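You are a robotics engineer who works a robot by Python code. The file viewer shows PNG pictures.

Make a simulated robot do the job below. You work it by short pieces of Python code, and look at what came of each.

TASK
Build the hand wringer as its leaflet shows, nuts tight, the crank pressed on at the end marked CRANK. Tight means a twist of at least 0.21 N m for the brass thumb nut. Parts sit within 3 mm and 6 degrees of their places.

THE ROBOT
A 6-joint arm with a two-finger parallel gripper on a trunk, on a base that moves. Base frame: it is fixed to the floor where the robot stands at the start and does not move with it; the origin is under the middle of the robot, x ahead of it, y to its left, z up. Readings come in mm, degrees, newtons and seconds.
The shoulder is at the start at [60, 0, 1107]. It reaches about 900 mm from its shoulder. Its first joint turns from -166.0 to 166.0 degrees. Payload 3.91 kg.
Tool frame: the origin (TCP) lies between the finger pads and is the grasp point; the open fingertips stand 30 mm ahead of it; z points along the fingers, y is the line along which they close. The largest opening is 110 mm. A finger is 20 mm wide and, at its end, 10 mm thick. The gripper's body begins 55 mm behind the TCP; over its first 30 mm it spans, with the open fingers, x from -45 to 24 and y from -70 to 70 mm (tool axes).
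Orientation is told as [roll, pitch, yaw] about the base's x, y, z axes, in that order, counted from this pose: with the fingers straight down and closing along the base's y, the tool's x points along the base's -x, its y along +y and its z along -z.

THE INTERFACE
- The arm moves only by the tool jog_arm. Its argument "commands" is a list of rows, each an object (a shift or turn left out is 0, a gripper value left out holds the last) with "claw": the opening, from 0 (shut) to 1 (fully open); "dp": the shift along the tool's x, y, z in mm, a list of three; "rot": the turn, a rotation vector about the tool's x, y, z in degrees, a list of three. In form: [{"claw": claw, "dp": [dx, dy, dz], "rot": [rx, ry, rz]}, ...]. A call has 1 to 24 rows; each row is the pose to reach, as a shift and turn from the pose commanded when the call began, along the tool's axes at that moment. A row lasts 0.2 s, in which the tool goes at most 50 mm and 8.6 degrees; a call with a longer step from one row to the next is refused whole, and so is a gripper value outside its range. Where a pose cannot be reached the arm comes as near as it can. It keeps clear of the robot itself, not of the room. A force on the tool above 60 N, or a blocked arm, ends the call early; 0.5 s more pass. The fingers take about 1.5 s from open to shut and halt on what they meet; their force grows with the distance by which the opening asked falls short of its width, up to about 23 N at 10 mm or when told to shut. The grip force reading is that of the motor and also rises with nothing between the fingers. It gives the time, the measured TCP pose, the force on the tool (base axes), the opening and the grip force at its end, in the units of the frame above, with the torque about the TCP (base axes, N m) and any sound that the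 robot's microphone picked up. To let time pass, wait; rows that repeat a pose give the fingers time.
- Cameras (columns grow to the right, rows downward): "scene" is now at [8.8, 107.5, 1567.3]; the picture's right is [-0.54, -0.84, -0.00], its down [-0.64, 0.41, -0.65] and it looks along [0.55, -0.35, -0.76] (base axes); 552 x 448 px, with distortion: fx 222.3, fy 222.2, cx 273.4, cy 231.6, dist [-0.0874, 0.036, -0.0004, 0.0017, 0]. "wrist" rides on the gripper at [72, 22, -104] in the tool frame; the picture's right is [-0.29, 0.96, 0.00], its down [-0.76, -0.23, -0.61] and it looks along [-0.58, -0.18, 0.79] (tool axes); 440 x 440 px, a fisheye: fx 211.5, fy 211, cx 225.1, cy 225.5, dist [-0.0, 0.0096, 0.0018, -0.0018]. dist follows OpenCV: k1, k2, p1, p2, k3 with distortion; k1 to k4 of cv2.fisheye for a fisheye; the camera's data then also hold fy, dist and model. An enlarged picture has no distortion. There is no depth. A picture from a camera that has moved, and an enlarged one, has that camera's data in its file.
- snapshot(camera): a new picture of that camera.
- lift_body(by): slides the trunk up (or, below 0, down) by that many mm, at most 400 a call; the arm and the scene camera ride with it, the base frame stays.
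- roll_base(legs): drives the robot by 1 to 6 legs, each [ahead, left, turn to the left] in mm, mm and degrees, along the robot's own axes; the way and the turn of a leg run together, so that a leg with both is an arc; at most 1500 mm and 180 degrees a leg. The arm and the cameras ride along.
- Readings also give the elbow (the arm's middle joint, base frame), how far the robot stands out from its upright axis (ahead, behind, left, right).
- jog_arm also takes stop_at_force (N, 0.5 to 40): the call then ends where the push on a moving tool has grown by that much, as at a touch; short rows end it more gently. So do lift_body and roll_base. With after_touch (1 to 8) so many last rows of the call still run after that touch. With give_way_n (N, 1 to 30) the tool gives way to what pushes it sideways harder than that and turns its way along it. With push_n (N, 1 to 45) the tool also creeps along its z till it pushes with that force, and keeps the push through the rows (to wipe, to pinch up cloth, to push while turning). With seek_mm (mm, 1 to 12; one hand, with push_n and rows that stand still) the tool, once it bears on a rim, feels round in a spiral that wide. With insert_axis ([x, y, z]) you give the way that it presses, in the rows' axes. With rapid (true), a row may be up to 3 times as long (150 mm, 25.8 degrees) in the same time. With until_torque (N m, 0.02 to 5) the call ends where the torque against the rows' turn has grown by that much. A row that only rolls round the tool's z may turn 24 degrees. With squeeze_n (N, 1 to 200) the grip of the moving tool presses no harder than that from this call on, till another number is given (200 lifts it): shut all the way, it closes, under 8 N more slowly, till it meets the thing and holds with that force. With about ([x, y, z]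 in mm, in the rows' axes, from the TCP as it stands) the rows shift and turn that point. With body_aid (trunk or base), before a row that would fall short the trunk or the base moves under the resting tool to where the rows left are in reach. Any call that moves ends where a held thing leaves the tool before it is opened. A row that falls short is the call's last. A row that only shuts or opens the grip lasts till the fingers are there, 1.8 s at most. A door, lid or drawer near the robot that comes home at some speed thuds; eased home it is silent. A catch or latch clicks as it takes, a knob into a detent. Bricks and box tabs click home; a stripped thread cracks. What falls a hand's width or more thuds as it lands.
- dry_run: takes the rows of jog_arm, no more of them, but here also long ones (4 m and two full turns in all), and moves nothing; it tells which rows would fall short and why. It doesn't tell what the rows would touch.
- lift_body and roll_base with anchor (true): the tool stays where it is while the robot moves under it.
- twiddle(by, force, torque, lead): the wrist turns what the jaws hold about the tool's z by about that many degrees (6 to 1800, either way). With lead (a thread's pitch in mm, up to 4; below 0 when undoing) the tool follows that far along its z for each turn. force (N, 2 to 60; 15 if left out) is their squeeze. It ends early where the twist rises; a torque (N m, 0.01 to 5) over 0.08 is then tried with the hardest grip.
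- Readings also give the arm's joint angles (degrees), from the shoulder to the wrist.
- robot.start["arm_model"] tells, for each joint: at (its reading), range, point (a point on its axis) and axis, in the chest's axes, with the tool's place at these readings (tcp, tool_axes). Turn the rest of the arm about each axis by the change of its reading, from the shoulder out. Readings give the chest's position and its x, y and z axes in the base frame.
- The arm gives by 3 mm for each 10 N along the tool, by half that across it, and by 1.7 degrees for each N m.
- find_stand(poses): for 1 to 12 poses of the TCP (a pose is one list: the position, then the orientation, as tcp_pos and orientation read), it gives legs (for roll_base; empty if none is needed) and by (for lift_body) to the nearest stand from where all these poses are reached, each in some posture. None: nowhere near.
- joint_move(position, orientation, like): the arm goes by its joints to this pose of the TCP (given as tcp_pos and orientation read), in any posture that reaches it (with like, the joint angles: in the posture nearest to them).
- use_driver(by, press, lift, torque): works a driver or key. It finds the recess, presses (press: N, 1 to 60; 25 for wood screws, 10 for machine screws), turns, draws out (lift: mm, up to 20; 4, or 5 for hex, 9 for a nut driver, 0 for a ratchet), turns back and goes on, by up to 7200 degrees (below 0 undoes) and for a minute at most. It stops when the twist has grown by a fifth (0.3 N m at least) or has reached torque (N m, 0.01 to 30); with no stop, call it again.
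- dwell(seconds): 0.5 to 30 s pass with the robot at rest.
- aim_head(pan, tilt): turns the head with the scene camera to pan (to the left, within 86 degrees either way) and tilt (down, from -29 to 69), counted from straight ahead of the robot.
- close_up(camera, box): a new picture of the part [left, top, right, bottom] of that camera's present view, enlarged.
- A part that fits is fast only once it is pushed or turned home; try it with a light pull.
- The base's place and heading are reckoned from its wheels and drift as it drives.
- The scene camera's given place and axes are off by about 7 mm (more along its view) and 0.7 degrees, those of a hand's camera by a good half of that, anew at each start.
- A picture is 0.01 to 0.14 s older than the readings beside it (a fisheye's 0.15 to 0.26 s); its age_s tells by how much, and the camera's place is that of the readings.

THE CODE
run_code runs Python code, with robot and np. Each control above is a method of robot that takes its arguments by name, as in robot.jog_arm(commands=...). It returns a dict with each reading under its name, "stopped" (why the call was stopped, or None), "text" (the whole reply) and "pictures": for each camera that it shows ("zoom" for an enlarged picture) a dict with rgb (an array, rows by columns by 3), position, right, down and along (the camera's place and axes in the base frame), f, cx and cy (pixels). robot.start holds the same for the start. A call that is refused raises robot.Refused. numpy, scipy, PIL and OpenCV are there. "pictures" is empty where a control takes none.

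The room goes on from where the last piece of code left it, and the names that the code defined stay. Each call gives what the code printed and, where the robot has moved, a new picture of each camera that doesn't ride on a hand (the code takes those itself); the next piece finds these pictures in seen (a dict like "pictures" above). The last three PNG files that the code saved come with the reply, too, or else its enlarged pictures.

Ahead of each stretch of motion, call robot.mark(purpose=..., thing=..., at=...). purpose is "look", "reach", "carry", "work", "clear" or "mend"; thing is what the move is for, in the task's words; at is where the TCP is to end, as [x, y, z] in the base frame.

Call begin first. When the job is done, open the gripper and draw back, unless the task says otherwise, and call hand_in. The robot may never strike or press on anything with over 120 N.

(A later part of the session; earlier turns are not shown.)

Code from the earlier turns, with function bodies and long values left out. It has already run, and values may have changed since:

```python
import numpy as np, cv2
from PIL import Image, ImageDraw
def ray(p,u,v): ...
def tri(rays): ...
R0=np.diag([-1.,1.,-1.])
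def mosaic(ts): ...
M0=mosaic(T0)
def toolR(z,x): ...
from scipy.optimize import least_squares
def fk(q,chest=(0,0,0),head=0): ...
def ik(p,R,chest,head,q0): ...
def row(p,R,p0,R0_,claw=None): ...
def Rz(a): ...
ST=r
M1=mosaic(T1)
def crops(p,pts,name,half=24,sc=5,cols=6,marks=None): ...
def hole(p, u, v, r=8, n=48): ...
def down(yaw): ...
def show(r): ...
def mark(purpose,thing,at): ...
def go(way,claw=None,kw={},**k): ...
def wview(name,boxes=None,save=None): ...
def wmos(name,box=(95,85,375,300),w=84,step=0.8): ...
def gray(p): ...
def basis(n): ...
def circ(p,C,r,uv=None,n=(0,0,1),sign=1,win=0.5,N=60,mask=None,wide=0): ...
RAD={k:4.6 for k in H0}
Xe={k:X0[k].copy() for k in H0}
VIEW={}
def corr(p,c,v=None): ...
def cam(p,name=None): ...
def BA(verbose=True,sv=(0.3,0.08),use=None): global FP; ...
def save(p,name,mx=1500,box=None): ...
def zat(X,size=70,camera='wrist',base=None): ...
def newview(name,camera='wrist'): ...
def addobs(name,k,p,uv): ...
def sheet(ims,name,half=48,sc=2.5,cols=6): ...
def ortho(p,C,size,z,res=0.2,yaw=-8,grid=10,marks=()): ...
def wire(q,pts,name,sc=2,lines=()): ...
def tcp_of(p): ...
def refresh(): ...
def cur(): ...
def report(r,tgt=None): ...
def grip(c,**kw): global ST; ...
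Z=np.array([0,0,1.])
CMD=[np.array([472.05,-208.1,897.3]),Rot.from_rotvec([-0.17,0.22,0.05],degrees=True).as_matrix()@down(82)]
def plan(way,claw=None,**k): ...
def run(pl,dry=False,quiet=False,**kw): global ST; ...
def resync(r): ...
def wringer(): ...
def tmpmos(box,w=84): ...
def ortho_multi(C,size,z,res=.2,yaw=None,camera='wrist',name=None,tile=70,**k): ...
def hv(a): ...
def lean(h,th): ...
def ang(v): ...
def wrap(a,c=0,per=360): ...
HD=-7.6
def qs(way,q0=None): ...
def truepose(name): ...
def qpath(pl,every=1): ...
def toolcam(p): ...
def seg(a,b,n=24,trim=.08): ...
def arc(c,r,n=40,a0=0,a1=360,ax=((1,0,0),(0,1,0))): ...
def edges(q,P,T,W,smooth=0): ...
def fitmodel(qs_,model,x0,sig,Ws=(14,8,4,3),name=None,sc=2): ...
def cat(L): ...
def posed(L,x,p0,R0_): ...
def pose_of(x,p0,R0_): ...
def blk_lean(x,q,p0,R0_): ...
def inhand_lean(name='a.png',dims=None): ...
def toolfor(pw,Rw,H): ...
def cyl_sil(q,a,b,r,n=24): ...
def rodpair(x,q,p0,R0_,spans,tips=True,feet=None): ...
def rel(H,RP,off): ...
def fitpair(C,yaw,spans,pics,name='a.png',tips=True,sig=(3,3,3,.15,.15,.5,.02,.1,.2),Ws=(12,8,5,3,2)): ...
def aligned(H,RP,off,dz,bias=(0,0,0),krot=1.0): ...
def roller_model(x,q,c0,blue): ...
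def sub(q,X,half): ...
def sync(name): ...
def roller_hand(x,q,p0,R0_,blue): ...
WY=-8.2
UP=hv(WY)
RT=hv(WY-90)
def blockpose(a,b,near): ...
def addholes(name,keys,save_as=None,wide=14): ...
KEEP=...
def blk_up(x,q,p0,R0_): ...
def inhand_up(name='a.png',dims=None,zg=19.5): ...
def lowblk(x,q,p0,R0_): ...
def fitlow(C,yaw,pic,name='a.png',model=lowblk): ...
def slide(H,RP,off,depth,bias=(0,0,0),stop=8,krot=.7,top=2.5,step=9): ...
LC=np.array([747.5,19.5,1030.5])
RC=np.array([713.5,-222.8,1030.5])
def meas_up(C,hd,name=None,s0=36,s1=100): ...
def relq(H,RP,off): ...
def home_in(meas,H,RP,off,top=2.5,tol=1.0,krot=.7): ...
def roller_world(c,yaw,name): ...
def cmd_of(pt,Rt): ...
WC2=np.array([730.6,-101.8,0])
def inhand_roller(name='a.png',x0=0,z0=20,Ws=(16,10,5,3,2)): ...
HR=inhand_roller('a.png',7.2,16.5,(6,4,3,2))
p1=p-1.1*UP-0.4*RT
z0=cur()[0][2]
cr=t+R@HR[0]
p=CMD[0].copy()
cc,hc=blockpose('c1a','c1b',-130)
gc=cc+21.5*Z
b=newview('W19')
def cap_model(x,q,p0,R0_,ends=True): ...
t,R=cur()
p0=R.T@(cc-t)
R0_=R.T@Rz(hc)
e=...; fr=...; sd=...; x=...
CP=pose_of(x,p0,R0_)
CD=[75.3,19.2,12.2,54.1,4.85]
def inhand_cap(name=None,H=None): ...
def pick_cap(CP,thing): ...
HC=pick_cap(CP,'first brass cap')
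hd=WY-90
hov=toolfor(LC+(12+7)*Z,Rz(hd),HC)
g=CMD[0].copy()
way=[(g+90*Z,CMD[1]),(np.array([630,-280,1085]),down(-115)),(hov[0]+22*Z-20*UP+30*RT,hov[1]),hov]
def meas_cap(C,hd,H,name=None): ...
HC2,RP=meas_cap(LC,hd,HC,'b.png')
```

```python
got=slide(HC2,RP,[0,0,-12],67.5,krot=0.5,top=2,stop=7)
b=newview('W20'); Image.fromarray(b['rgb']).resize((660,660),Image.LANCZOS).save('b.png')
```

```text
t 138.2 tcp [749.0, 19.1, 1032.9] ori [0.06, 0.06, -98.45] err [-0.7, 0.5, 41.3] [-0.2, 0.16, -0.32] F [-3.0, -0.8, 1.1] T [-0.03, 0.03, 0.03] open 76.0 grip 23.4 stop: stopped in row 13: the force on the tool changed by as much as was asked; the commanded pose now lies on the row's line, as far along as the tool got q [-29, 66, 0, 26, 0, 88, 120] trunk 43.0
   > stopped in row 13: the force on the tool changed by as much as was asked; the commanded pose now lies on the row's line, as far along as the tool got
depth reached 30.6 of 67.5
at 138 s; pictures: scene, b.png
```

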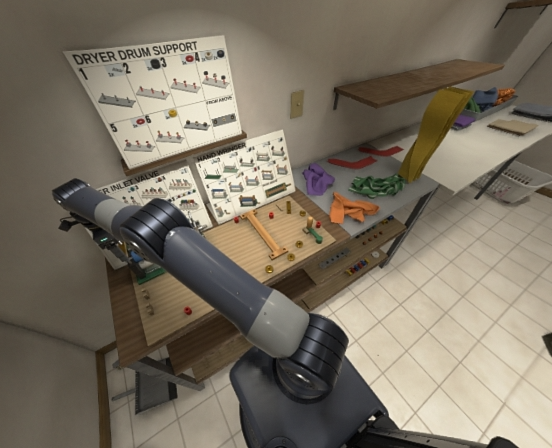

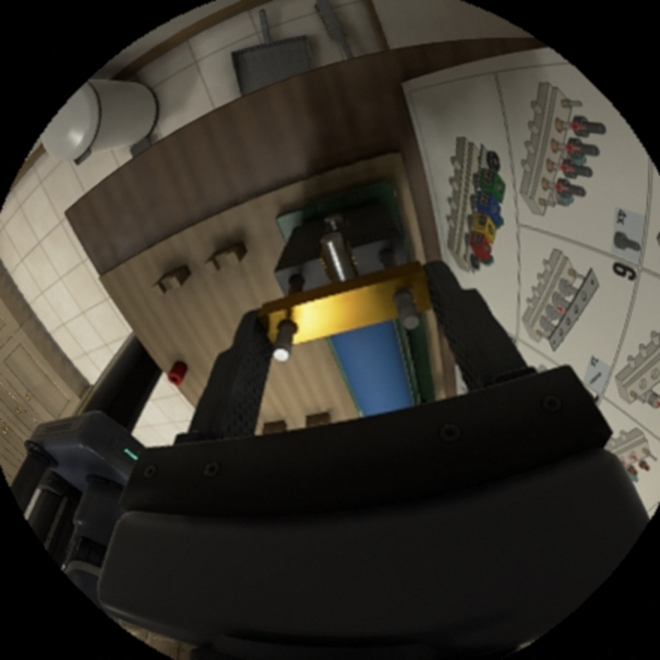

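```python
def finish(got,depth,stop=10,tries=3):
    for i in range(tries):
        if got>depth-2.5: return got
        F=np.array(ST['force']); F[2]=0; d=F*0.3; n=np.linalg.norm(d)
        if n>1.2: d*=1.2/n
        p,R=CMD; z0=cur()[0][2]; rem=depth-got
        zs=[0.5,2,5]+list(np.linspace(5,max(rem-4,6),int(np.ceil(max(rem-9,1)/9))+1)[1:])+[rem-1,rem+2,rem+5]
        zs=[z for j,z in enumerate(zs) if z>max([0]+zs[:j])]
        run([(p+d-z*Z,R,None) for z in zs],stop_at_force=stop); got+=z0-cur()[0][2]; print('depth',round(got,1))
    return got
got=finish(got,67.5)
b=newview('W20'); Image.fromarray(b['rgb']).resize((660,660),Image.LANCZOS).save('b.png')
```

```text
t 139.7 tcp [749.1, 19.1, 1032.9] ori [0.02, 0.06, -98.44] err [1.2, 0.0, 41.7] [0.01, 0.03, 0.0] F [-2.9, -0.9, 1.0] T [-0.03, 0.06, 0.02] open 76.0 grip 23.0 stop: stopped in row 5: the force on the tool changed by as much as was asked; the commanded pose now lies on the row's line, as far along as the tool got q [-29, 66, 0, 26, 0, 88, 120] trunk 43.0
   > stopped in row 5: the force on the tool changed by as much as was asked; the commanded pose now lies on the row's line, as far along as the tool got
depth 30.6
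t 141.1 tcp [747.7, 18.5, 1031.6] ori [0.04, 0.14, -98.4] err [-0.3, -0.5, 40.4] [0.07, -0.03, 0.05] F [-0.3, 0.0, -1.7] T [-0.02, -0.02, -0.01] open 76.0 grip 22.9 stop: stopped in row 4: the force on the tool changed by as much as was asked; the commanded pose now lies on the row's line, as far along as the tool got q [-29, 66, 0, 27, 0, 87, 120] trunk 43.0
   > stopped in row 4: the force on the tool changed by as much as was asked; the commanded pose now lies on the row's line, as far along as the tool got
depth 31.9
t 143.7 tcp [747.9, 19.5, 995.6] ori [0.3, 0.22, -98.36] err [0.6, 0.5, 4.5] [0.04, -0.27, 0.04] F [-2.5, -0.8, 7.7] T [-0.06, -0.05, 0.04] open 76.0 grip 21.9 stop: None q [-29, 67, 0, 30, 0, 82, 119] trunk 43.0
depth 67.9
at 144 s; pictures: scene, b.png
```

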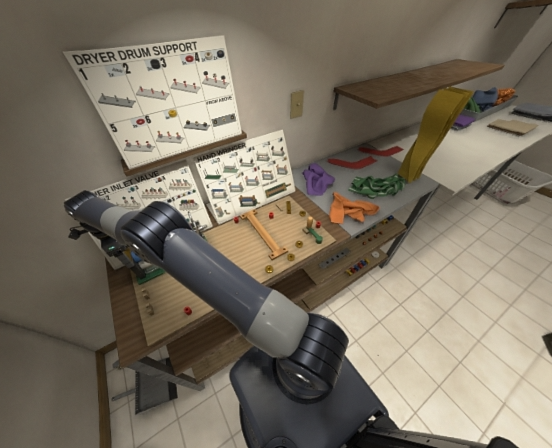

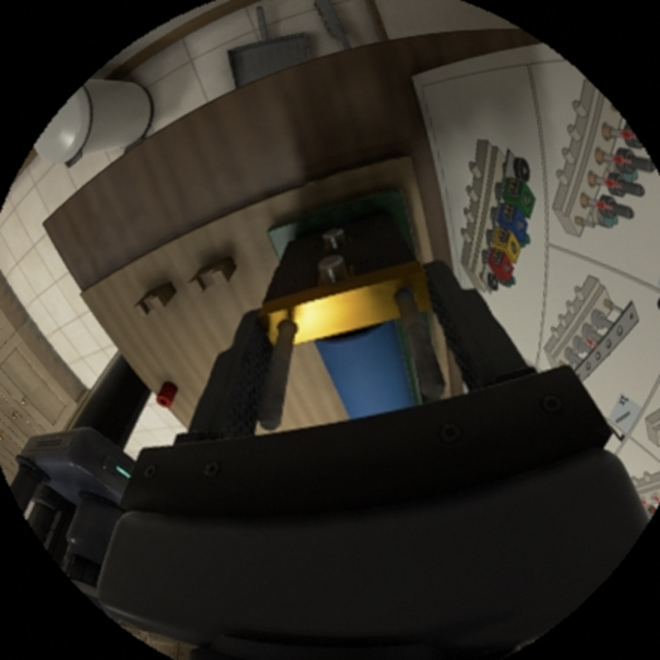

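```python
p,R=CMD
mark('clear','first brass cap',p+80*Z)
r=run([(p+3.5*Z,R,0.81)],quiet=True); p=CMD[0].copy()
cc,hc=blockpose('c2a','c2b',-130); gc=cc+21*Z; print(cc,hc)
mark('reach','second brass cap',gc)
way=[(p+35*Z+5*RT,R),(p+85*Z+70*RT-35*UP,down(-100)),(np.array([640,-380,1060]),down(-118)),(gc+110*Z+[0,30,0],down(hc)),(gc+36*Z,down(hc))]
r=go(way,claw=0.81,rad=[20,70,80,45],vmax=[22,40,48,45,24])
b=newview('W21'); Image.fromarray(b['rgb']).resize((660,660),Image.LANCZOS).save('b.png')
addholes('W21',['c2a','c2b','r3','r4','nA','barD','barC'],wide=25)
def cap_world(cc,hc,name='a.png'):
    t,R=cur(); p0=R.T@(cc-t); R0_=R.T@Rz(hc)
    x,sd,e,fr=fitmodel(toolcam(zat(cc,130)),lambda x,q:cap_model(x,q,p0,R0_),[0]*6+CD,[3,3,3,.1,.1,1,.05,.2,1,.01,.1],Ws=(16,12,8,5,3,2),name=name)
    print(x.round(2).tolist(),e,fr); return pose_of(x,p0,R0_)
CP=cap_world(cc,hc)
```

```text
[ 644.1 -633.8  873.4] -130.25213625238803
t 149.6 tcp [646.5, -633.5, 930.1] ori [0.02, 0.01, -130.13] err [2.4, 0.3, -0.3] [-0.01, -0.02, 0.13] F [-0.5, 0.9, 0.3] T [0.0, 0.01, 0.01] open 88.7 grip 0.0 stop: None q [32, 72, 0, 32, 0, 76, 91] trunk 43.0
c2a [2.0, -9.0] r5.02 e0.26; c2b [4.0, -11.0] r5.11 e0.18; r3 [-5.0, -11.0] r4.60 e0.11; r4 BAD [34.0, -24.0] r3.48 e1.12; nA BAD [1.0, -6.0] r4.87 e0.62; barD [-6.0, -12.0] r5.10 e0.27; barC out
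[-1.31, 0.58, 0.33, -0.0, 0.01, 0.14, 75.31, 19.07, 12.53, 54.1, 4.82] 0.1842382945070164 1.0
at 150 s; pictures: scene, b.png, a.png
```

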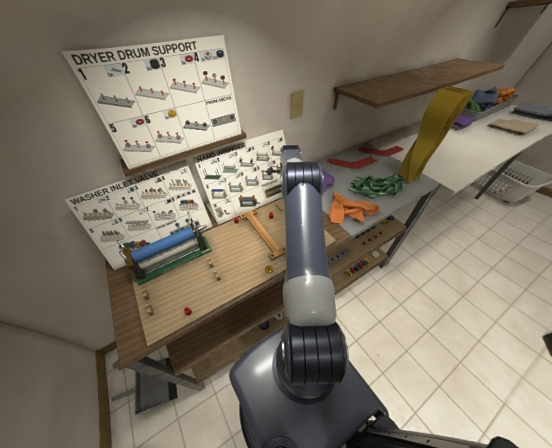

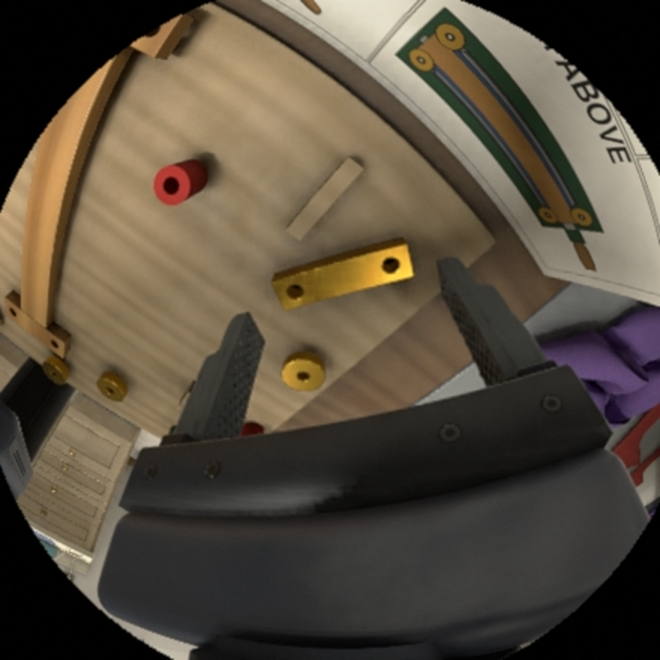

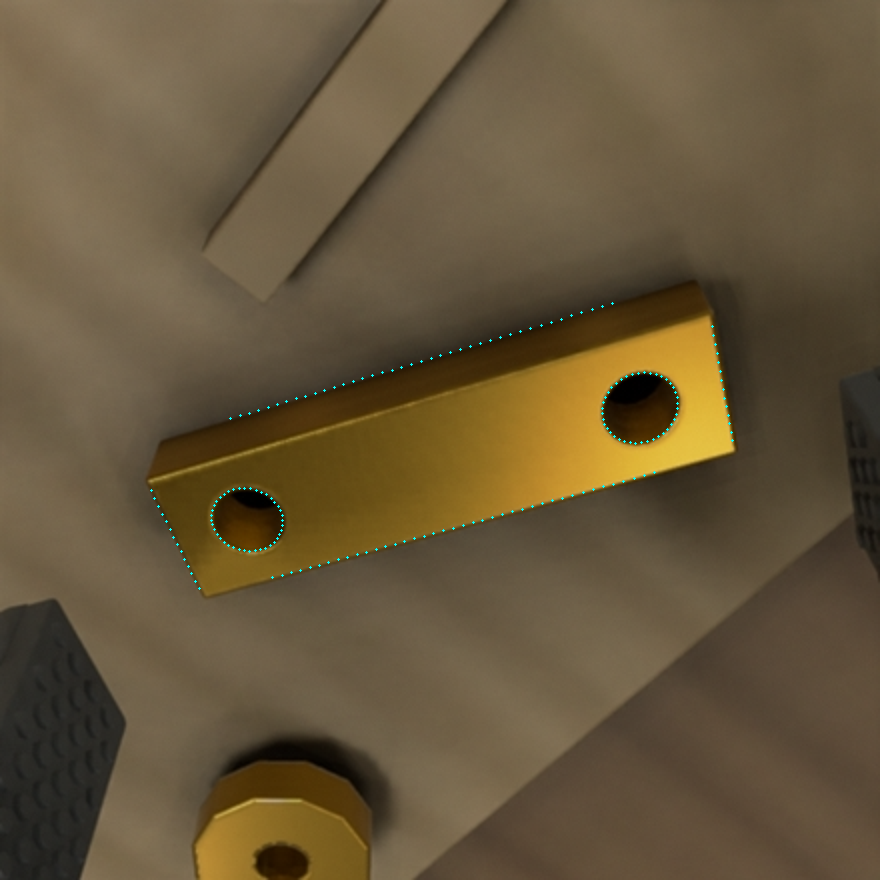

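```python
def finish(got,depth,stop=10,tries=3):
    for i in range(tries):
        if got>depth-2.5: return got
        if got<3: print('still at the tips'); return got
        F=np.array(ST['force']); F[2]=0; n=np.linalg.norm(F); d=F/max(n,1e-6)*min(1.6,0.5*n)
        p,R=CMD; z0=cur()[0][2]; rem=depth-got
        zs=[0.5,2,4.5]+list(np.linspace(4.5,max(rem-4,6),int(np.ceil(max(rem-9,1)/9))+1)[1:])+[rem-1,rem+2,rem+5]
        zs=[-1]+[z for j,z in enumerate(zs) if z>max([0]+zs[:j])]
        run([(p+d-z*Z,R,None) for z in zs],stop_at_force=stop); got+=z0-cur()[0][2]; print('depth',round(got,1))
    return got
HC=pick_cap(CP,'second brass cap')
hov=toolfor(RC+(12+7)*Z,Rz(hd),HC)
mark('carry','second brass cap',hov[0]-74*Z)
g=CMD[0].copy()
way=[(g+80*Z,CMD[1]),(np.array([670,-430,1080]),down(-112)),(hov[0]+22*Z+30*RT,hov[1]),hov]
qpath(plan(way))
r=go(way,vmax=[30,45,42,10],rad=[45,80,25])
HC2,RP=meas_cap(RC,hd,HC,'b.png')
```

```text
t 151.7 tcp [645.3, -633.3, 892.7] ori [-0.3, -0.1, -130.15] err [2.3, 0.2, -2.3] [0.1, 0.28, 0.09] F [-1.0, 0.1, 0.1] T [-0.06, -0.04, 0.0] open 75.5 grip 23.3 stop: None q [32, 75, 0, 32, 0, 73, 91] trunk 43.0
cap [-1.7, -0.08, 20.49] [0.05, -0.24, 0.03] [0.17, 0.07, 0.26, 0.4, 0.5, 0.26] 0.2 1.0
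rows 14 max step [4.1 4.8 5.6 0.1 3.7 2.4] min [-7.1 46.2 31.7  0.  74.8 90. ] max [31.8 73.3 53.8  0.3 81.1 97.7] err 0.0
t 155.8 tcp [713.8, -222.3, 1069.3] ori [-0.01, 0.46, -98.36] err [0.0, -1.1, -0.7] [0.22, -0.08, -0.13] F [-0.7, 0.1, -0.7] T [-0.02, 0.0, -0.03] open 75.5 grip 23.0 stop: None q [-7, 48, 0, 53, 0, 79, 98] trunk 43.0
cap [-1.67, -0.09, 20.52] [0.01, -0.14, -0.25] [0.18, 0.08, 0.28, 0.41, 0.51, 0.27] 0.24 1.0
rods [1.15, -0.33, -0.0, -0.01, -0.0, -0.04, 54.1, 3.97, 2.9] [0.16, 0.07, 0.01, 0.09, 0.12, 0.29, 0.02, 0.02, 0.2] 0.21 1.0
part vs rods [-0.2, 0.51, 6.29] [0.06, 0.09, -0.35]
at 156 s; pictures: scene, a.png, b.png
```

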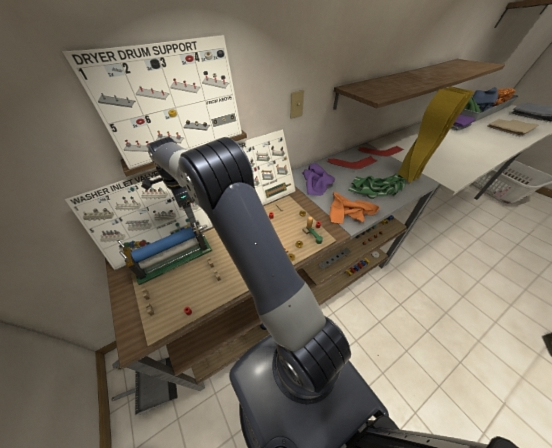

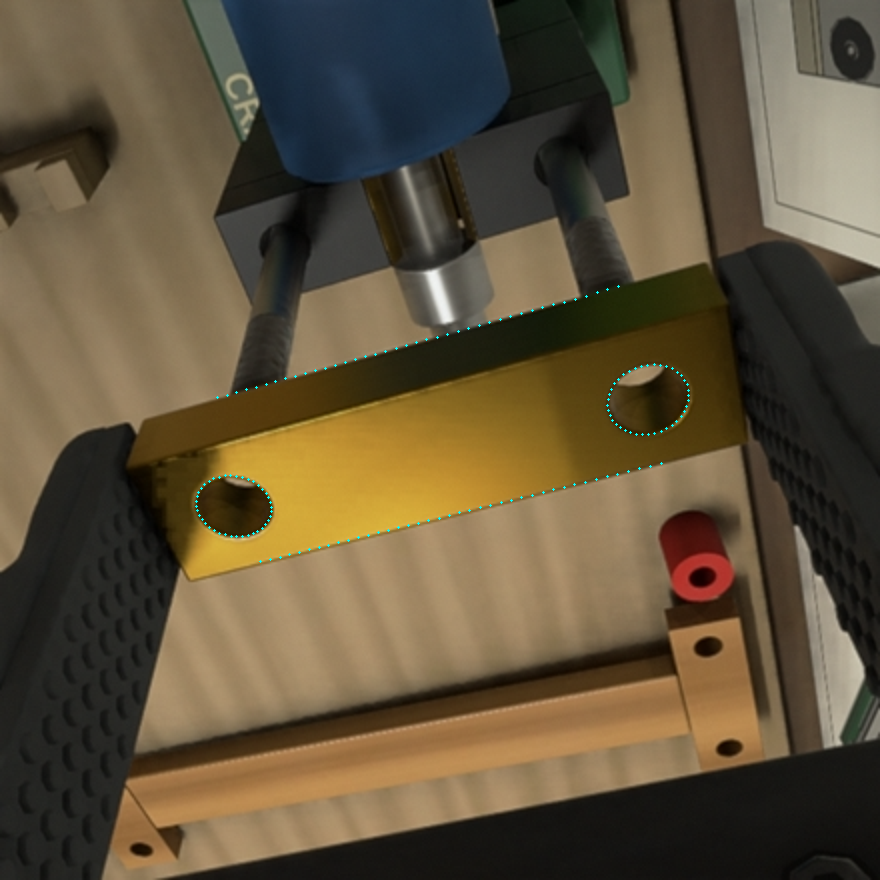

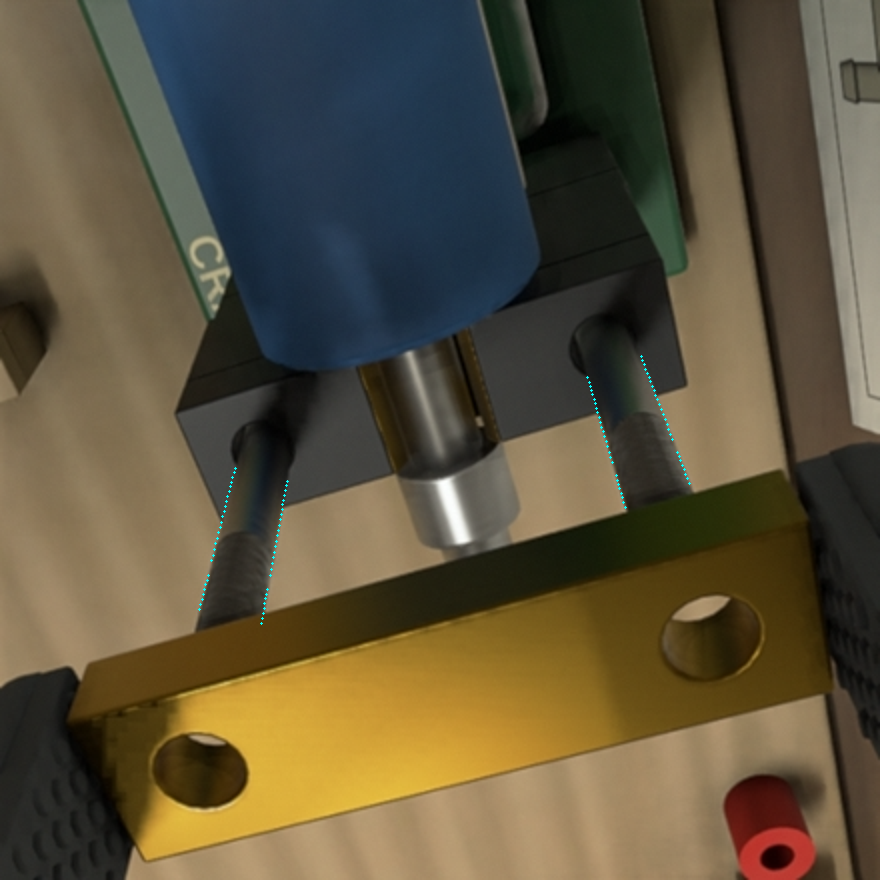

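```python
got=slide(HC2,RP,[0,0,-12],67.0,krot=0.5,top=2,stop=8)
got=finish(got,67.0)
b=newview('W22'); Image.fromarray(b['rgb']).resize((660,660),Image.LANCZOS).save('b.png')
```

```text
t 159.4 tcp [713.8, -221.5, 1032.5] ori [-0.11, 0.47, -97.92] err [0.6, 0.1, 40.8] [0.28, -0.01, 0.13] F [0.0, -1.4, -0.4] T [-0.02, 0.04, 0.0] open 75.5 grip 22.9 stop: stopped in row 13: the force on the tool changed by as much as was asked; the commanded pose now lies on the row's line, as far along as the tool got q [-7, 51, 0, 55, 0, 74, 97] trunk 43.0
   > stopped in row 13: the force on the tool changed by as much as was asked; the commanded pose now lies on the row's line, as far along as the tool got
depth reached 30.5 of 67.0
t 161.0 tcp [714.2, -222.9, 1032.6] ori [0.0, 0.56, -98.0] err [0.3, -1.0, 41.2] [0.07, -0.12, -0.08] F [0.4, 3.2, -1.2] T [0.05, 0.0, -0.04] open 75.5 grip 22.8 stop: stopped in row 5: the force on the tool changed by as much as was asked; the commanded pose now lies on the row's line, as far along as the tool got q [-7, 51, 0, 56, 1, 74, 97] trunk 43.0
   > stopped in row 5: the force on the tool changed by as much as was asked; the commanded pose now lies on the row's line, as far along as the tool got
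depth 30.4
t 164.4 tcp [714.5, -220.6, 995.1] ori [0.19, 0.36, -97.91] err [0.0, 0.1, 3.8] [-0.22, -0.16, 0.09] F [-1.6, 0.2, -0.5] T [0.03, 0.02, 0.03] open 75.5 grip 22.9 stop: stopped in row 11: the force on the tool changed by as much as was asked; the commanded pose now lies on the row's line, as far along as the tool got q [-7, 53, 0, 58, 0, 69, 97] trunk 43.0
   > stopped in row 11: the force on the tool changed by as much as was asked; the commanded pose now lies on the row's line, as far along as the tool got
depth 68.0
at 164 s; pictures: scene, b.png
```

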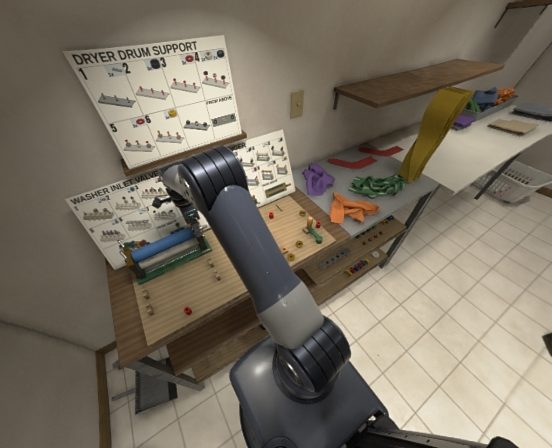

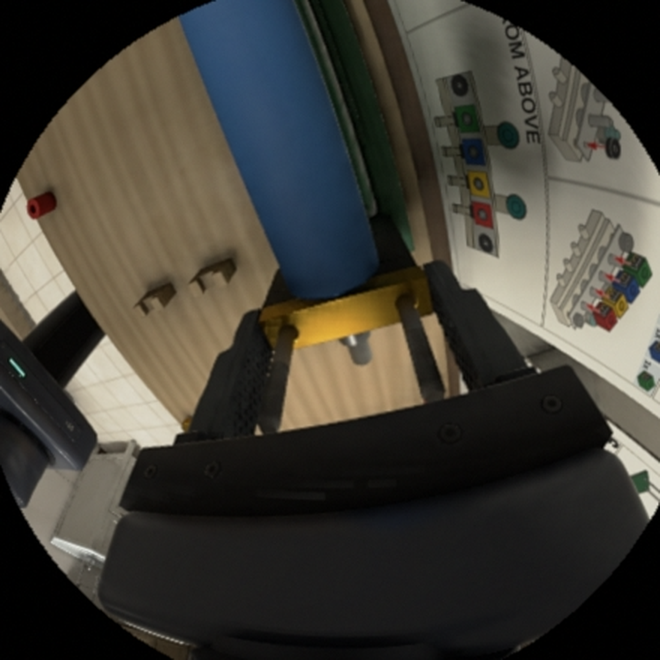

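```python
sift=cv2.SIFT_create(6000)
k0,d0=sift.detectAndCompute(cv2.cvtColor(M0['rgb'],cv2.COLOR_RGB2GRAY),None); k1,d1=sift.detectAndCompute(cv2.cvtColor(M1['rgb'],cv2.COLOR_RGB2GRAY),None)
ms=[m for m,n in cv2.BFMatcher().knnMatch(d0,d1,k=2) if m.distance<.7*n.distance]
c0_,c1_=cam('M0'),cam('M1'); pts=[]
for m in ms:
    X,e=tri([ray(c0_,*k0[m.queryIdx].pt),ray(c1_,*k1[m.trainIdx].pt)])
    if e[0]<.4: pts.append(X)
pts=np.array(pts); WCz=np.array([730.6,-101.8,0])
U=np.c_[(pts-WCz)@RT,(pts-WCz)@UP,pts[:,2]]
for nm,m in (('wringer leaflet',(U[:,0]>225)&(U[:,0]<660)),('valve leaflet',(U[:,0]<200))):
    m=m&(U[:,1]>70)&(U[:,2]>880)&(U[:,2]<1120)&(U[:,1]<200)
    A=np.c_[np.ones(m.sum()),U[m,0],U[m,2]-860]; s=least_squares(lambda x:A@x-U[m,1],[80,0,.2],loss='cauchy'); print(nm,m.sum(),s.x.round(3).tolist(),np.median(np.abs(s.fun)))
sd=BA(sv=(1.2,0.15),verbose=False)
for k in ('r1','r2','r3','r4','barA','barB','barC','barD','nA','nB','nC','nD'): print(k,Xe[k],'RT,UP',round((Xe[k]-WCz)@RT,1),round((Xe[k]-WCz)@UP,1))
```

```text
wringer leaflet 342 [80.888, 0.002, 0.441] 0.7220600676718121
valve leaflet 411 [83.67, 0.002, 0.445] 0.5911400290748787
r1 [495.3 -51.  885.5] RT,UP -16.8 -240.2
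r2 [ 731.7 -402.2  885.5] RT,UP 297.2 43.9
r3 [ 651.2 -534.7  885.5] RT,UP 439.8 -16.8
r4 [ 476.5 -649.1  885.5] RT,UP 578.0 -173.4
barA [ 483.4 -400.9  873.6] RT,UP 331.3 -202.0
barB [ 475.8 -454.1  873.6] RT,UP 385.0 -201.9
barC [ 724.4 -435.2  883.4] RT,UP 330.9 41.4
barD [ 716.8 -488.6  883.3] RT,UP 384.8 41.5
nA [ 571.3 -650.4  875.4] RT,UP 565.7 -79.4
nB [ 456.5 -516.7  875.4] RT,UP 449.8 -212.2
nC [ 432.9 -449.7  875. ] RT,UP 386.8 -245.1
nD [ 446.7 -353.6  875. ] RT,UP 289.7 -245.0
at 164 s; pictures: none, as the robot has not moved
```

```python
def spring_model(x,q,p0,R0_,full=True):
    p,R=pose_of(x,p0,R0_); r,rh=x[6:8]; ax=(R[:,0],R[:,1])
    if full: E=[arc(p,r,48,ax=ax),arc(p,rh,32,ax=ax)]+cyl_sil(q,p-3*R[:,2],p-21*R[:,2],r,10)
    else:
        v=R.T@(np.array(q['position'])-p); a0=np.degrees(np.arctan2(v[1],v[0]))
        E=[arc(p,r,20,-50,50,ax=ax),arc(p,r,20,130,230,ax=ax),arc(p,rh,32,ax=ax),arc(p-x[8]*R[:,2],r,20,a0-45,a0+45,ax=ax)]
    return cat(E)
SD=[10,4.5,24]
def spring_world(k,yaw,name='a.png',free=False):
    t,R=cur(); p0=R.T@(Xe[k]-t); R0_=R.T@Rz(yaw); p=zat(Xe[k]-8*Z,70); q=toolcam(p)
    c,_,_=circ(q,p0,4.5,n=R0_[:,2],wide=45); o,d=ray(q,*c); p0=o+d*((p0-o)@R0_[:,2])/(d@R0_[:,2])
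    x,sd,e,fr=fitmodel(q,lambda x,q:spring_model(x,q,p0,R0_),[0]*6+SD,[2,2,1.2,.1,.1,.01,.3 if free else .02,.2,.01],Ws=(8,5,3,2),name=name,sc=1.5)
    print('spring',x.round(2).tolist(),round(e,2),round(fr,2)); return pose_of(x,p0,R0_)
p,R=CMD
mark('clear','second brass cap',p+35*Z+45*RT)
r=run([(p+1*Z,R,0.81)],quiet=True); p=CMD[0].copy()
ys=WY-90; gs=Xe['r2']+17*Z
mark('reach','red spring',gs)
way=[(p+30*Z+45*RT,R),(p+30*Z+120*RT+20*UP,down(ys)),(gs+75*Z-5*RT,down(ys)),(gs+36*Z,down(ys))]
r=go(way,claw=0.31,claw_span=(.35,1),rad=[25,40,30],vmax=[22,36,36,18])
b=newview('W23'); Image.fromarray(b['rgb']).resize((660,660),Image.LANCZOS).save('b.png')
SP=spring_world('r2',ys,free=True); print(ST['opening'])
```

```text
t 167.6 tcp [731.5, -404.5, 936.9] ori [-0.32, 0.04, -98.3] err [-0.1, -2.3, -1.6] [0.09, 0.31, -0.1] F [0.5, 0.8, -0.2] T [0.03, 0.03, -0.03] open 34.5 grip 0.0 stop: None q [10, 65, 0, 45, 0, 70, 81] trunk 43.0
spring [0.12, -0.03, -0.25, 0.01, -0.0, -0.0, 9.8, 4.45, 24.0] 0.03 1.0
34.5
at 168 s; pictures: scene, b.png, a.png
```

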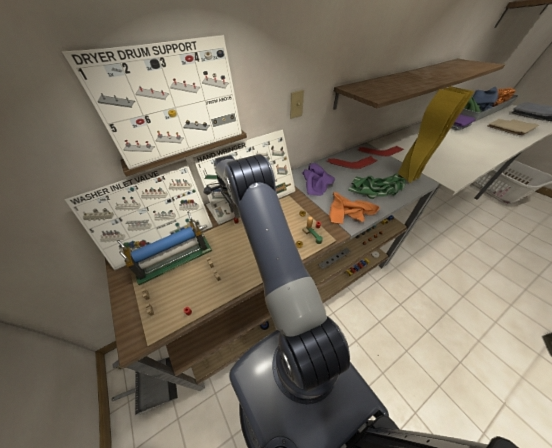

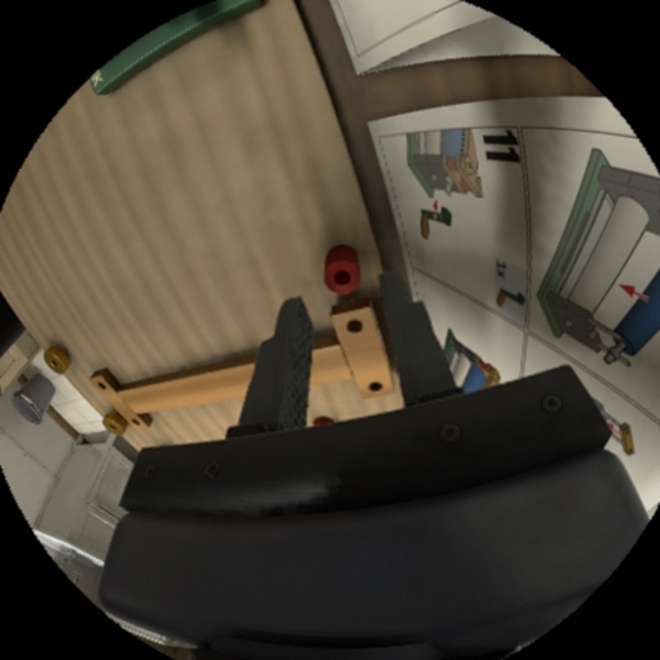

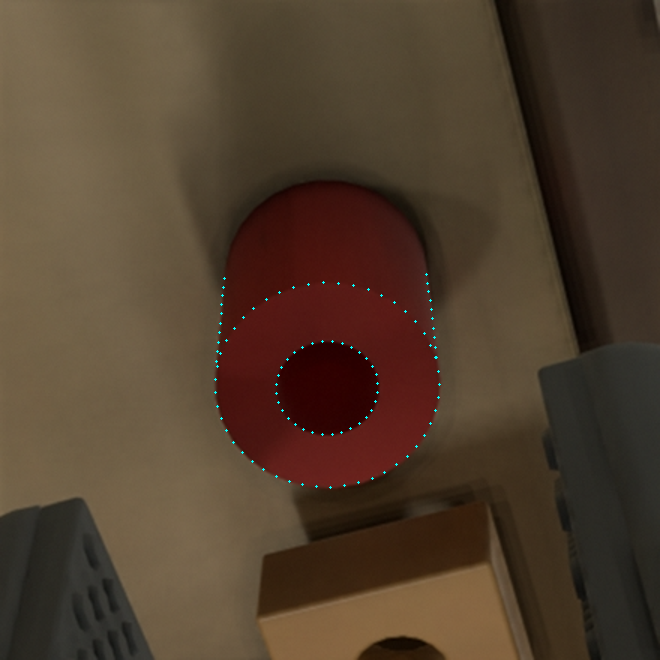

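```python
addholes('W23',['r2','barC','barD','barA','barB'],wide=25)
sd=BA(sv=(1.2,0.15),verbose=False); print(VIEW['W23'].round(2).tolist(),Xe['r2'],np.linalg.norm(Xe['barC']-Xe['barD']),np.linalg.norm(Xe['barC']-Xe['barA']))
def sizefit(qs_,X,name=None):
    x,sd,e,fr=fitmodel(qs_,lambda x,q:spring_model(x,q,X,np.eye(3)),[0]*6+SD,[.3,.3,.05,.1,.1,.01,.4,.2,.01],Ws=(5,3,2),name=name); print(x.round(2).tolist(),round(e,2))
sizefit([cam(zat(Xe['r2']-8*Z,70),'W23')],Xe['r2'])
sizefit([cam(KEEP['W13']['r4'],'W13')],Xe['r4'])
for k in ('r1','r2','r3','r4'): sizefit([sub(cam('M1'),Xe[k],(60,60))],Xe[k])
```

```text
r2 [-1.0, 2.0] r4.46 e0.14; barC [-2.0, -2.0] r4.96 e0.37; barD [-4.0, -6.0] r4.95 e0.30; barA [9.0, -3.0] r4.61 e0.32; barB [7.0, -4.0] r4.62 e0.26
[0.57, 1.0, 2.33, -0.0, 0.01, -0.01] [ 731.5 -402.3  885.5] 53.86647538014319 243.57012897736058
[0.01, 0.02, -0.0, -0.01, -0.0, -0.0, 9.93, 4.5, 24.0] 0.02
[0.02, -0.04, -0.0, 0.02, 0.02, 0.0, 9.92, 4.49, 24.0] 0.01
[-0.05, 0.02, -0.0, 0.0, -0.0, -0.0, 9.88, 4.35, 24.0] 0.1
[-0.08, -0.05, -0.0, -0.0, 0.0, 0.0, 9.86, 4.33, 24.0] 0.18
[-0.02, -0.01, -0.0, 0.0, 0.0, -0.0, 9.83, 4.34, 24.0] 0.16
[0.08, 0.09, -0.0, -0.0, -0.0, -0.0, 9.88, 4.31, 24.0] 0.18
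at 168 s; pictures: 748_zoom.png, 749_zoom.png, 751_zoom.png
```

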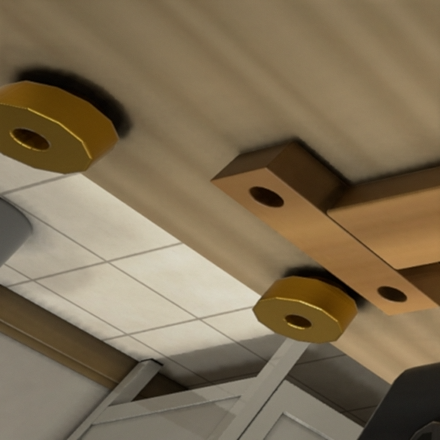

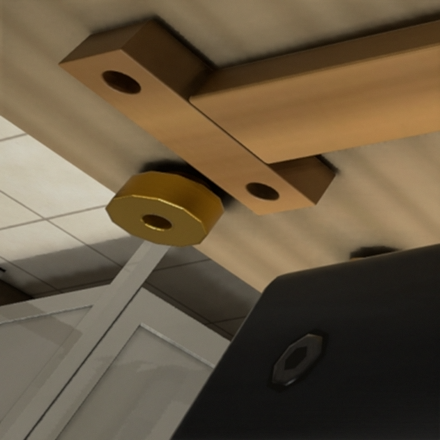

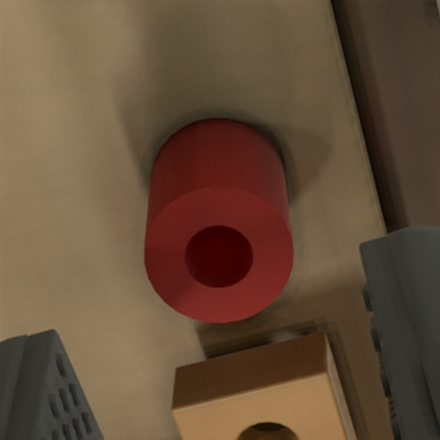

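```python
SD=[9.97,4.52,24]
def inhand_spring(name=None,H=None):
    p0,R0_=H if H is not None else (np.array([0,0,17.]),R0.T)
    t,R=cur(); q=toolcam(zat(t+R@(p0+[0,0,6]),80))
    if H is None:
        c,_,_=circ(q,p0,4.5,n=R0_[:,2],wide=30); o,d=ray(q,*c); p0=o+d*((p0-o)@R0_[:,2])/(d@R0_[:,2])
    m=lambda x,q:spring_model(x,q,p0,R0_,False)
    x,sd,e,fr=fitmodel(q,m,[0]*6+SD,[2,2,2,.3,1,.01,.01,.02,.1],Ws=(8,5,3,2),name=name,sc=1.5)
    print('spring',pose_of(x,p0,R0_)[0].round(2).tolist(),x[3:].round(2).tolist(),sd[:5].round(2).tolist(),round(e,2),round(fr,2)); return pose_of(x,p0,R0_)
def pick_spring(SP):
    tg=cmd_of(*toolfor(*SP,(np.array([0,0,17.]),R0.T)))
    mark('reach','red spring',tg[0])
    pl=plan([tg],vmax=14); pl.append((*tg,0.0)); r=run(pl)
    assert 16<r['opening']<22 and not r['stopped']
    return inhand_spring('c.png')
def rod_one(x,q,p0,R0_,k,spans):
    p,R=pose_of(x,p0,R0_); E=[]; S,r,rt=x[6:9]
    for j in (-1,1):
        a=p+R@[0,j*S/2,0]
        for s0,s1,dr in spans[0 if j==k else 1]: E+=cyl_sil(q,a-s0*R[:,2],a-s1*R[:,2],r+dr,int((s1-s0)/2)+4)
        if j!=k: E.append(arc(a,rt,24,ax=(R[:,0],R[:,1])))
    return cat(E)
def meas_rod(C,hd,k,spans,name=None):
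    """rod k (-1,1 along the pair frame's y) of the pair at C; returns the frame at its tip"""
    t,R=cur(); p0=R.T@(C-t); R0_=R.T@Rz(hd); q=toolcam(zat(C-22*Z,130))
    x,sd,e,fr=fitmodel(q,lambda x,q:rod_one(x,q,p0,R0_,k,spans),[0]*6+[54.1,3.99,2.86],[3,3,2,.12,.12,.25,.02,.03,.05],Ws=(14,9,5,3,2),name=name)
    print('rods',x.round(2).tolist(),sd[:6].round(2).tolist(),round(e,2),round(fr,2)); p,Rr=pose_of(x,p0,R0_); return p+Rr@[0,k*27.05,0],Rr
SPAN_S=[[(20,28,-.05),(32,50,0)],[(3,28,-.05),(32,50,0)]]
SP=spring_world('r2',ys,None)
HS=pick_spring(SP)
hd=WY-90   # pair frame y points to the back (+UP)
hov=toolfor(LC+27*UP+(24+7)*Z,Rz(hd),HS)
mark('carry','red spring',hov[0]-62*Z)
g=CMD[0].copy()
way=[(g+70*Z-8*UP,CMD[1]),(g+195*Z-25*UP-60*RT,CMD[1]),(hov[0]+20*Z+45*RT-8*UP,hov[1]),hov]
qpath(plan(way))
r=go(way,vmax=[28,42,45,10],rad=[35,60,30])
HS2=inhand_spring(None,HS)
RP=meas_rod(LC,hd,1,SPAN_S,'b.png'); rel(HS2,RP,[0,0,-24])
```

```text
spring [1.18, -0.35, -2.45, 0.01, 0.0, 0.0, 9.96, 4.51, 24.0] 0.01 1.0
t 169.3 tcp [731.0, -400.6, 901.7] ori [0.03, -0.33, -98.28] err [-0.3, 0.5, 0.0] [-0.25, 0.34, -0.18] F [-0.5, -0.6, 0.0] T [0.01, 0.0, 0.01] open 18.5 grip 22.7 stop: None q [10, 68, 0, 46, 0, 66, 81] trunk 43.0
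spring [-1.41, 0.03, 15.99] [-0.19, 0.35, 0.0, 9.97, 4.52, 24.0] [0.16, 0.05, 0.26, 0.21, 0.18] 0.16 1.0
rows 15 max step [ 4.   6.9 11.8  0.1  5.   4. ] min [-27.9  49.7   2.   -0.4  67.6  80.9] max [  9.6  74.5  47.6   0.  103.1 118.4] err 3.4
t 173.4 tcp [772.3, 14.1, 1079.0] ori [0.0, -0.35, -98.27] err [-2.0, -3.1, 1.6] [0.03, 0.19, -0.08] F [-0.6, -0.8, 0.3] T [0.0, -0.02, 0.01] open 18.3 grip 23.3 stop: None q [-28, 74, 0, 2, 0, 104, 118] trunk 43.0
   > out of reach, approached as far as the arm can: row 19 (row 19: joint 3 at its end (1 is at the shoulder); short by 4.0 mm and 0.0 degrees)
spring [-1.5, 0.0, 16.16] [-0.03, -0.08, -0.0, 9.97, 4.52, 24.0] [0.16, 0.05, 0.25, 0.2, 0.18] 0.17 1.0
rods [0.31, 0.67, 0.63, -0.02, 0.0, -0.02, 54.1, 3.97, 2.9] [0.23, 0.13, 0.32, 0.11, 0.11, 0.24] 0.21 1.0
part vs rods [3.13, -2.46, 7.77] [-0.19, -0.08, -0.05]
at 173 s; pictures: scene, c.png, b.png
```

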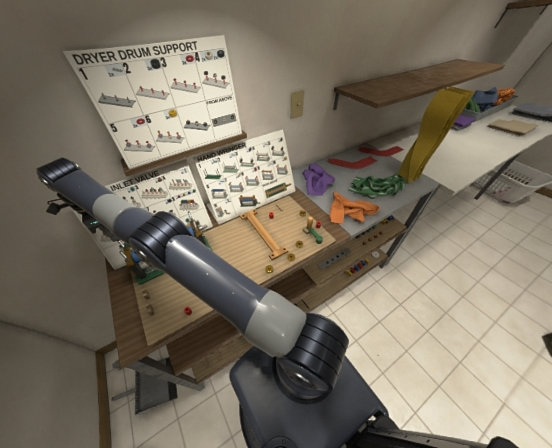

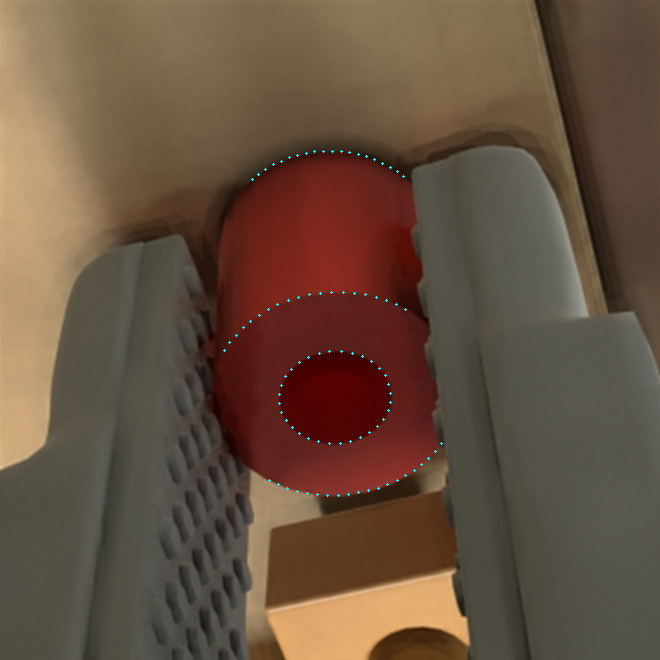

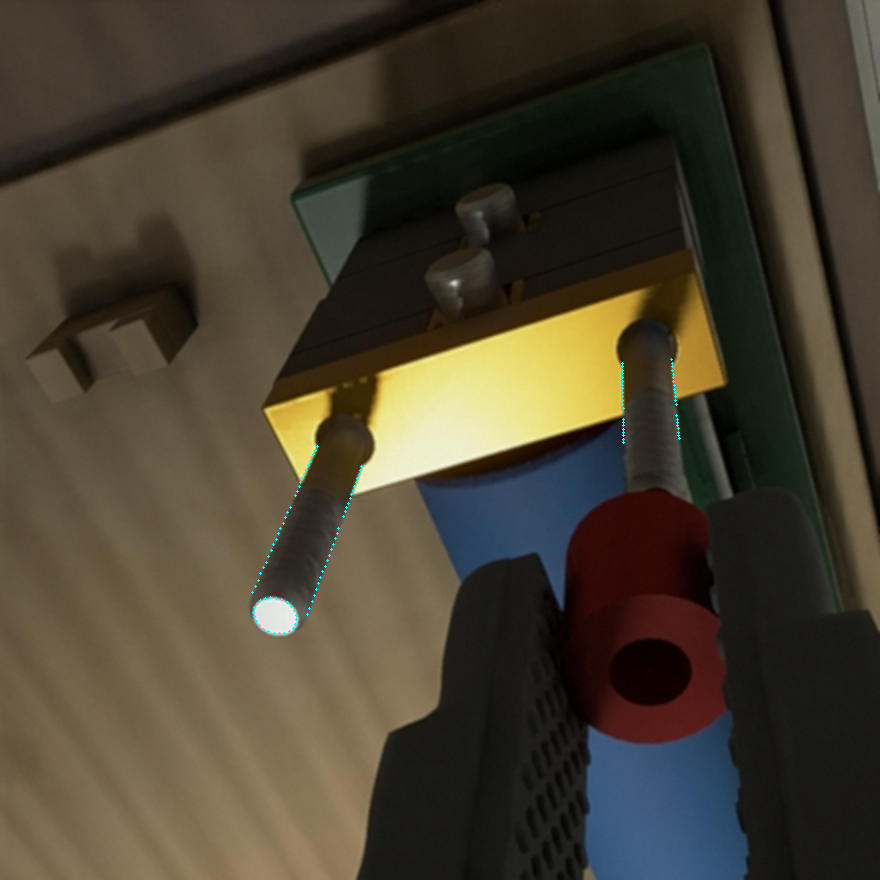

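```python
mark('carry','red spring',cur()[0])
r=robot.lift_body(by=40,anchor=True); ST=r; refresh(); report(r); resync(r)
CH=np.array([75.5,-209.6,1146.])
HS2=inhand_spring(None,HS)
RP=meas_rod(LC,hd,1,SPAN_S,'b.png'); rel(HS2,RP,[0,0,-24])
```

```text
t 174.7 tcp [772.8, 13.7, 1077.4] ori [0.12, -0.34, -98.31] F [0.7, 0.1, -1.0] T [-0.02, 0.01, -0.04] open 18.3 grip 22.6 stop: None q [-28, 72, 0, 12, 0, 95, 118] trunk 3.0
spring [-1.52, -0.01, 16.19] [-0.04, -0.06, -0.0, 9.97, 4.52, 24.0] [0.16, 0.05, 0.25, 0.2, 0.18] 0.18 1.0
rods [0.58, 1.2, -1.07, 0.0, -0.02, 0.01, 54.1, 3.98, 2.9] [0.23, 0.13, 0.32, 0.11, 0.11, 0.24] 0.22 1.0
part vs rods [3.21, -2.4, 7.78] [-0.11, -0.03, -0.11]
at 175 s; pictures: scene, b.png
```

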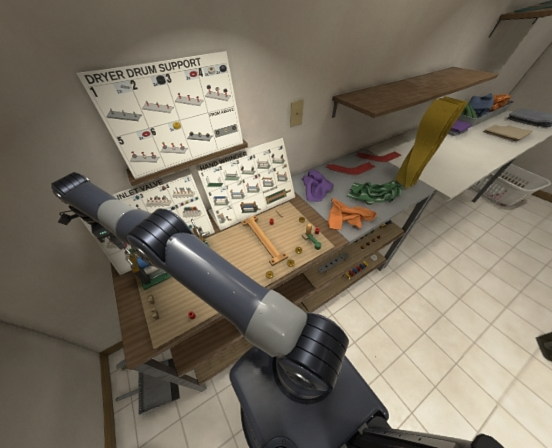

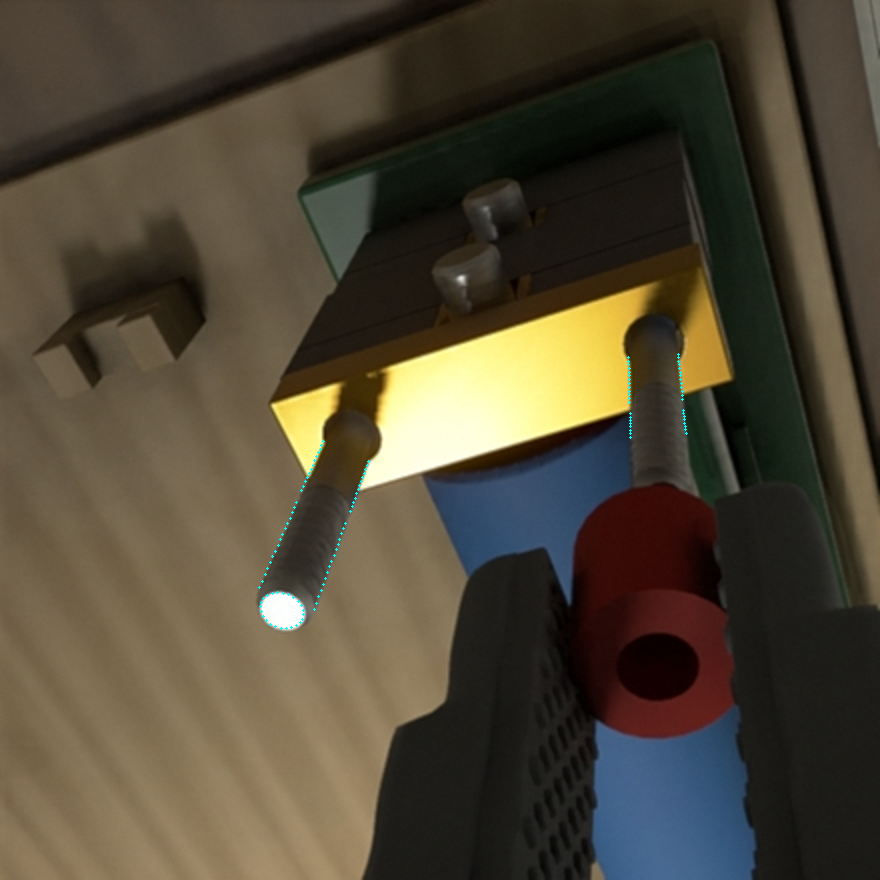

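```python
Rc=toolR(-RT,Z)
for dx,dy in [(0,0),(20,0),(20,20),(25,10),(0,40)]:
    ch=np.array([75.5,-209.6,1146.])+dx*hv(-7.6)+dy*hv(82.4)
    print(dx,dy,'LB',ik(LC+27*UP+45*Z,down(-98),ch,HD,np.array([-28,70,15,0,95,118.]))[0],*['crank %d'%s+str(ik(WCz+s*RT+957*Z,Rc,ch,HD,np.array([20,80,50,75,105,40.]))[0]) for s in (178,240)])
```

```text
0 0 LB [-27.7  74.4   9.2   0.   96.4 118.1] crank 178[ 18.4  87.   42.7  78.4 103.6  48.9] crank 240[ 23.8  90.4  34.4  76.3 108.9  52.9]
20 0 LB [-28.5  67.9  22.    0.   90.  118.9] crank 178[ 19.   84.6  49.   77.1 103.2  44.9] crank 240[ 24.6  87.5  41.4  74.4 108.5  48.5]
20 20 LB [-26.9  65.4  27.1   0.   87.5 117.3] crank 178[ 20.9  85.4  46.8  76.1 104.9  46. ] crank 240[ 26.3  88.8  38.2  73.9 110.3  50. ]
25 10 LB [-27.9  65.4  27.    0.   87.6 118.3] crank 178[ 20.1  84.4  49.4  76.2 104.   44.5] crank 240[ 25.7  87.5  41.5  73.6 109.2  48.2]
0 40 LB [-24.6  67.9  22.    0.   90.  115. ] crank 178[ 21.9  89.1  37.6  76.9 107.   51.4] crank 240[ 27.1  93.7  26.5  75.9 112.7  56.9]
at 175 s; pictures: none, as the robot has not moved
```

```python
mark('carry','red spring',cur()[0])
r=robot.roll_base(legs=[[20,20,0]],anchor=True); ST=r; refresh(); report(r); resync(r); print(r['robot x, y, heading'],r['chest position'])
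CH=np.array([*r['chest position'][:2],1146.]); HD=ang(np.array([r['chest axes'][0][0],r['chest axes'][0][1]])); print(CH,HD)
HS2=inhand_spring(None,HS)
RP=meas_rod(LC,hd,1,SPAN_S,'b.png'); rel(HS2,RP,[0,0,-24])
```

```text
t 175.8 tcp [772.5, 13.8, 1077.9] ori [0.16, -0.34, -98.34] F [-0.4, -0.2, -0.8] T [0.02, 0.03, 0.0] open 18.3 grip 23.1 stop: None q [-27, 64, 0, 29, 0, 87, 118] trunk 3.0
[97.2, -194.5, -7.7] [101.0, -190.8, 1146.9]
[ 101.  -190.8 1146. ] -7.619631614356428
spring [-1.5, 0.0, 16.17] [-0.04, -0.11, -0.0, 9.97, 4.52, 24.0] [0.16, 0.05, 0.25, 0.2, 0.18] 0.19 1.0
rods [0.79, 1.06, 1.54, 0.01, -0.02, -0.03, 54.1, 3.97, 2.9] [0.23, 0.13, 0.31, 0.11, 0.11, 0.24] 0.22 1.0
part vs rods [2.91, -2.49, 5.66] [-0.08, -0.08, -0.1]
at 176 s; pictures: scene, b.png
```

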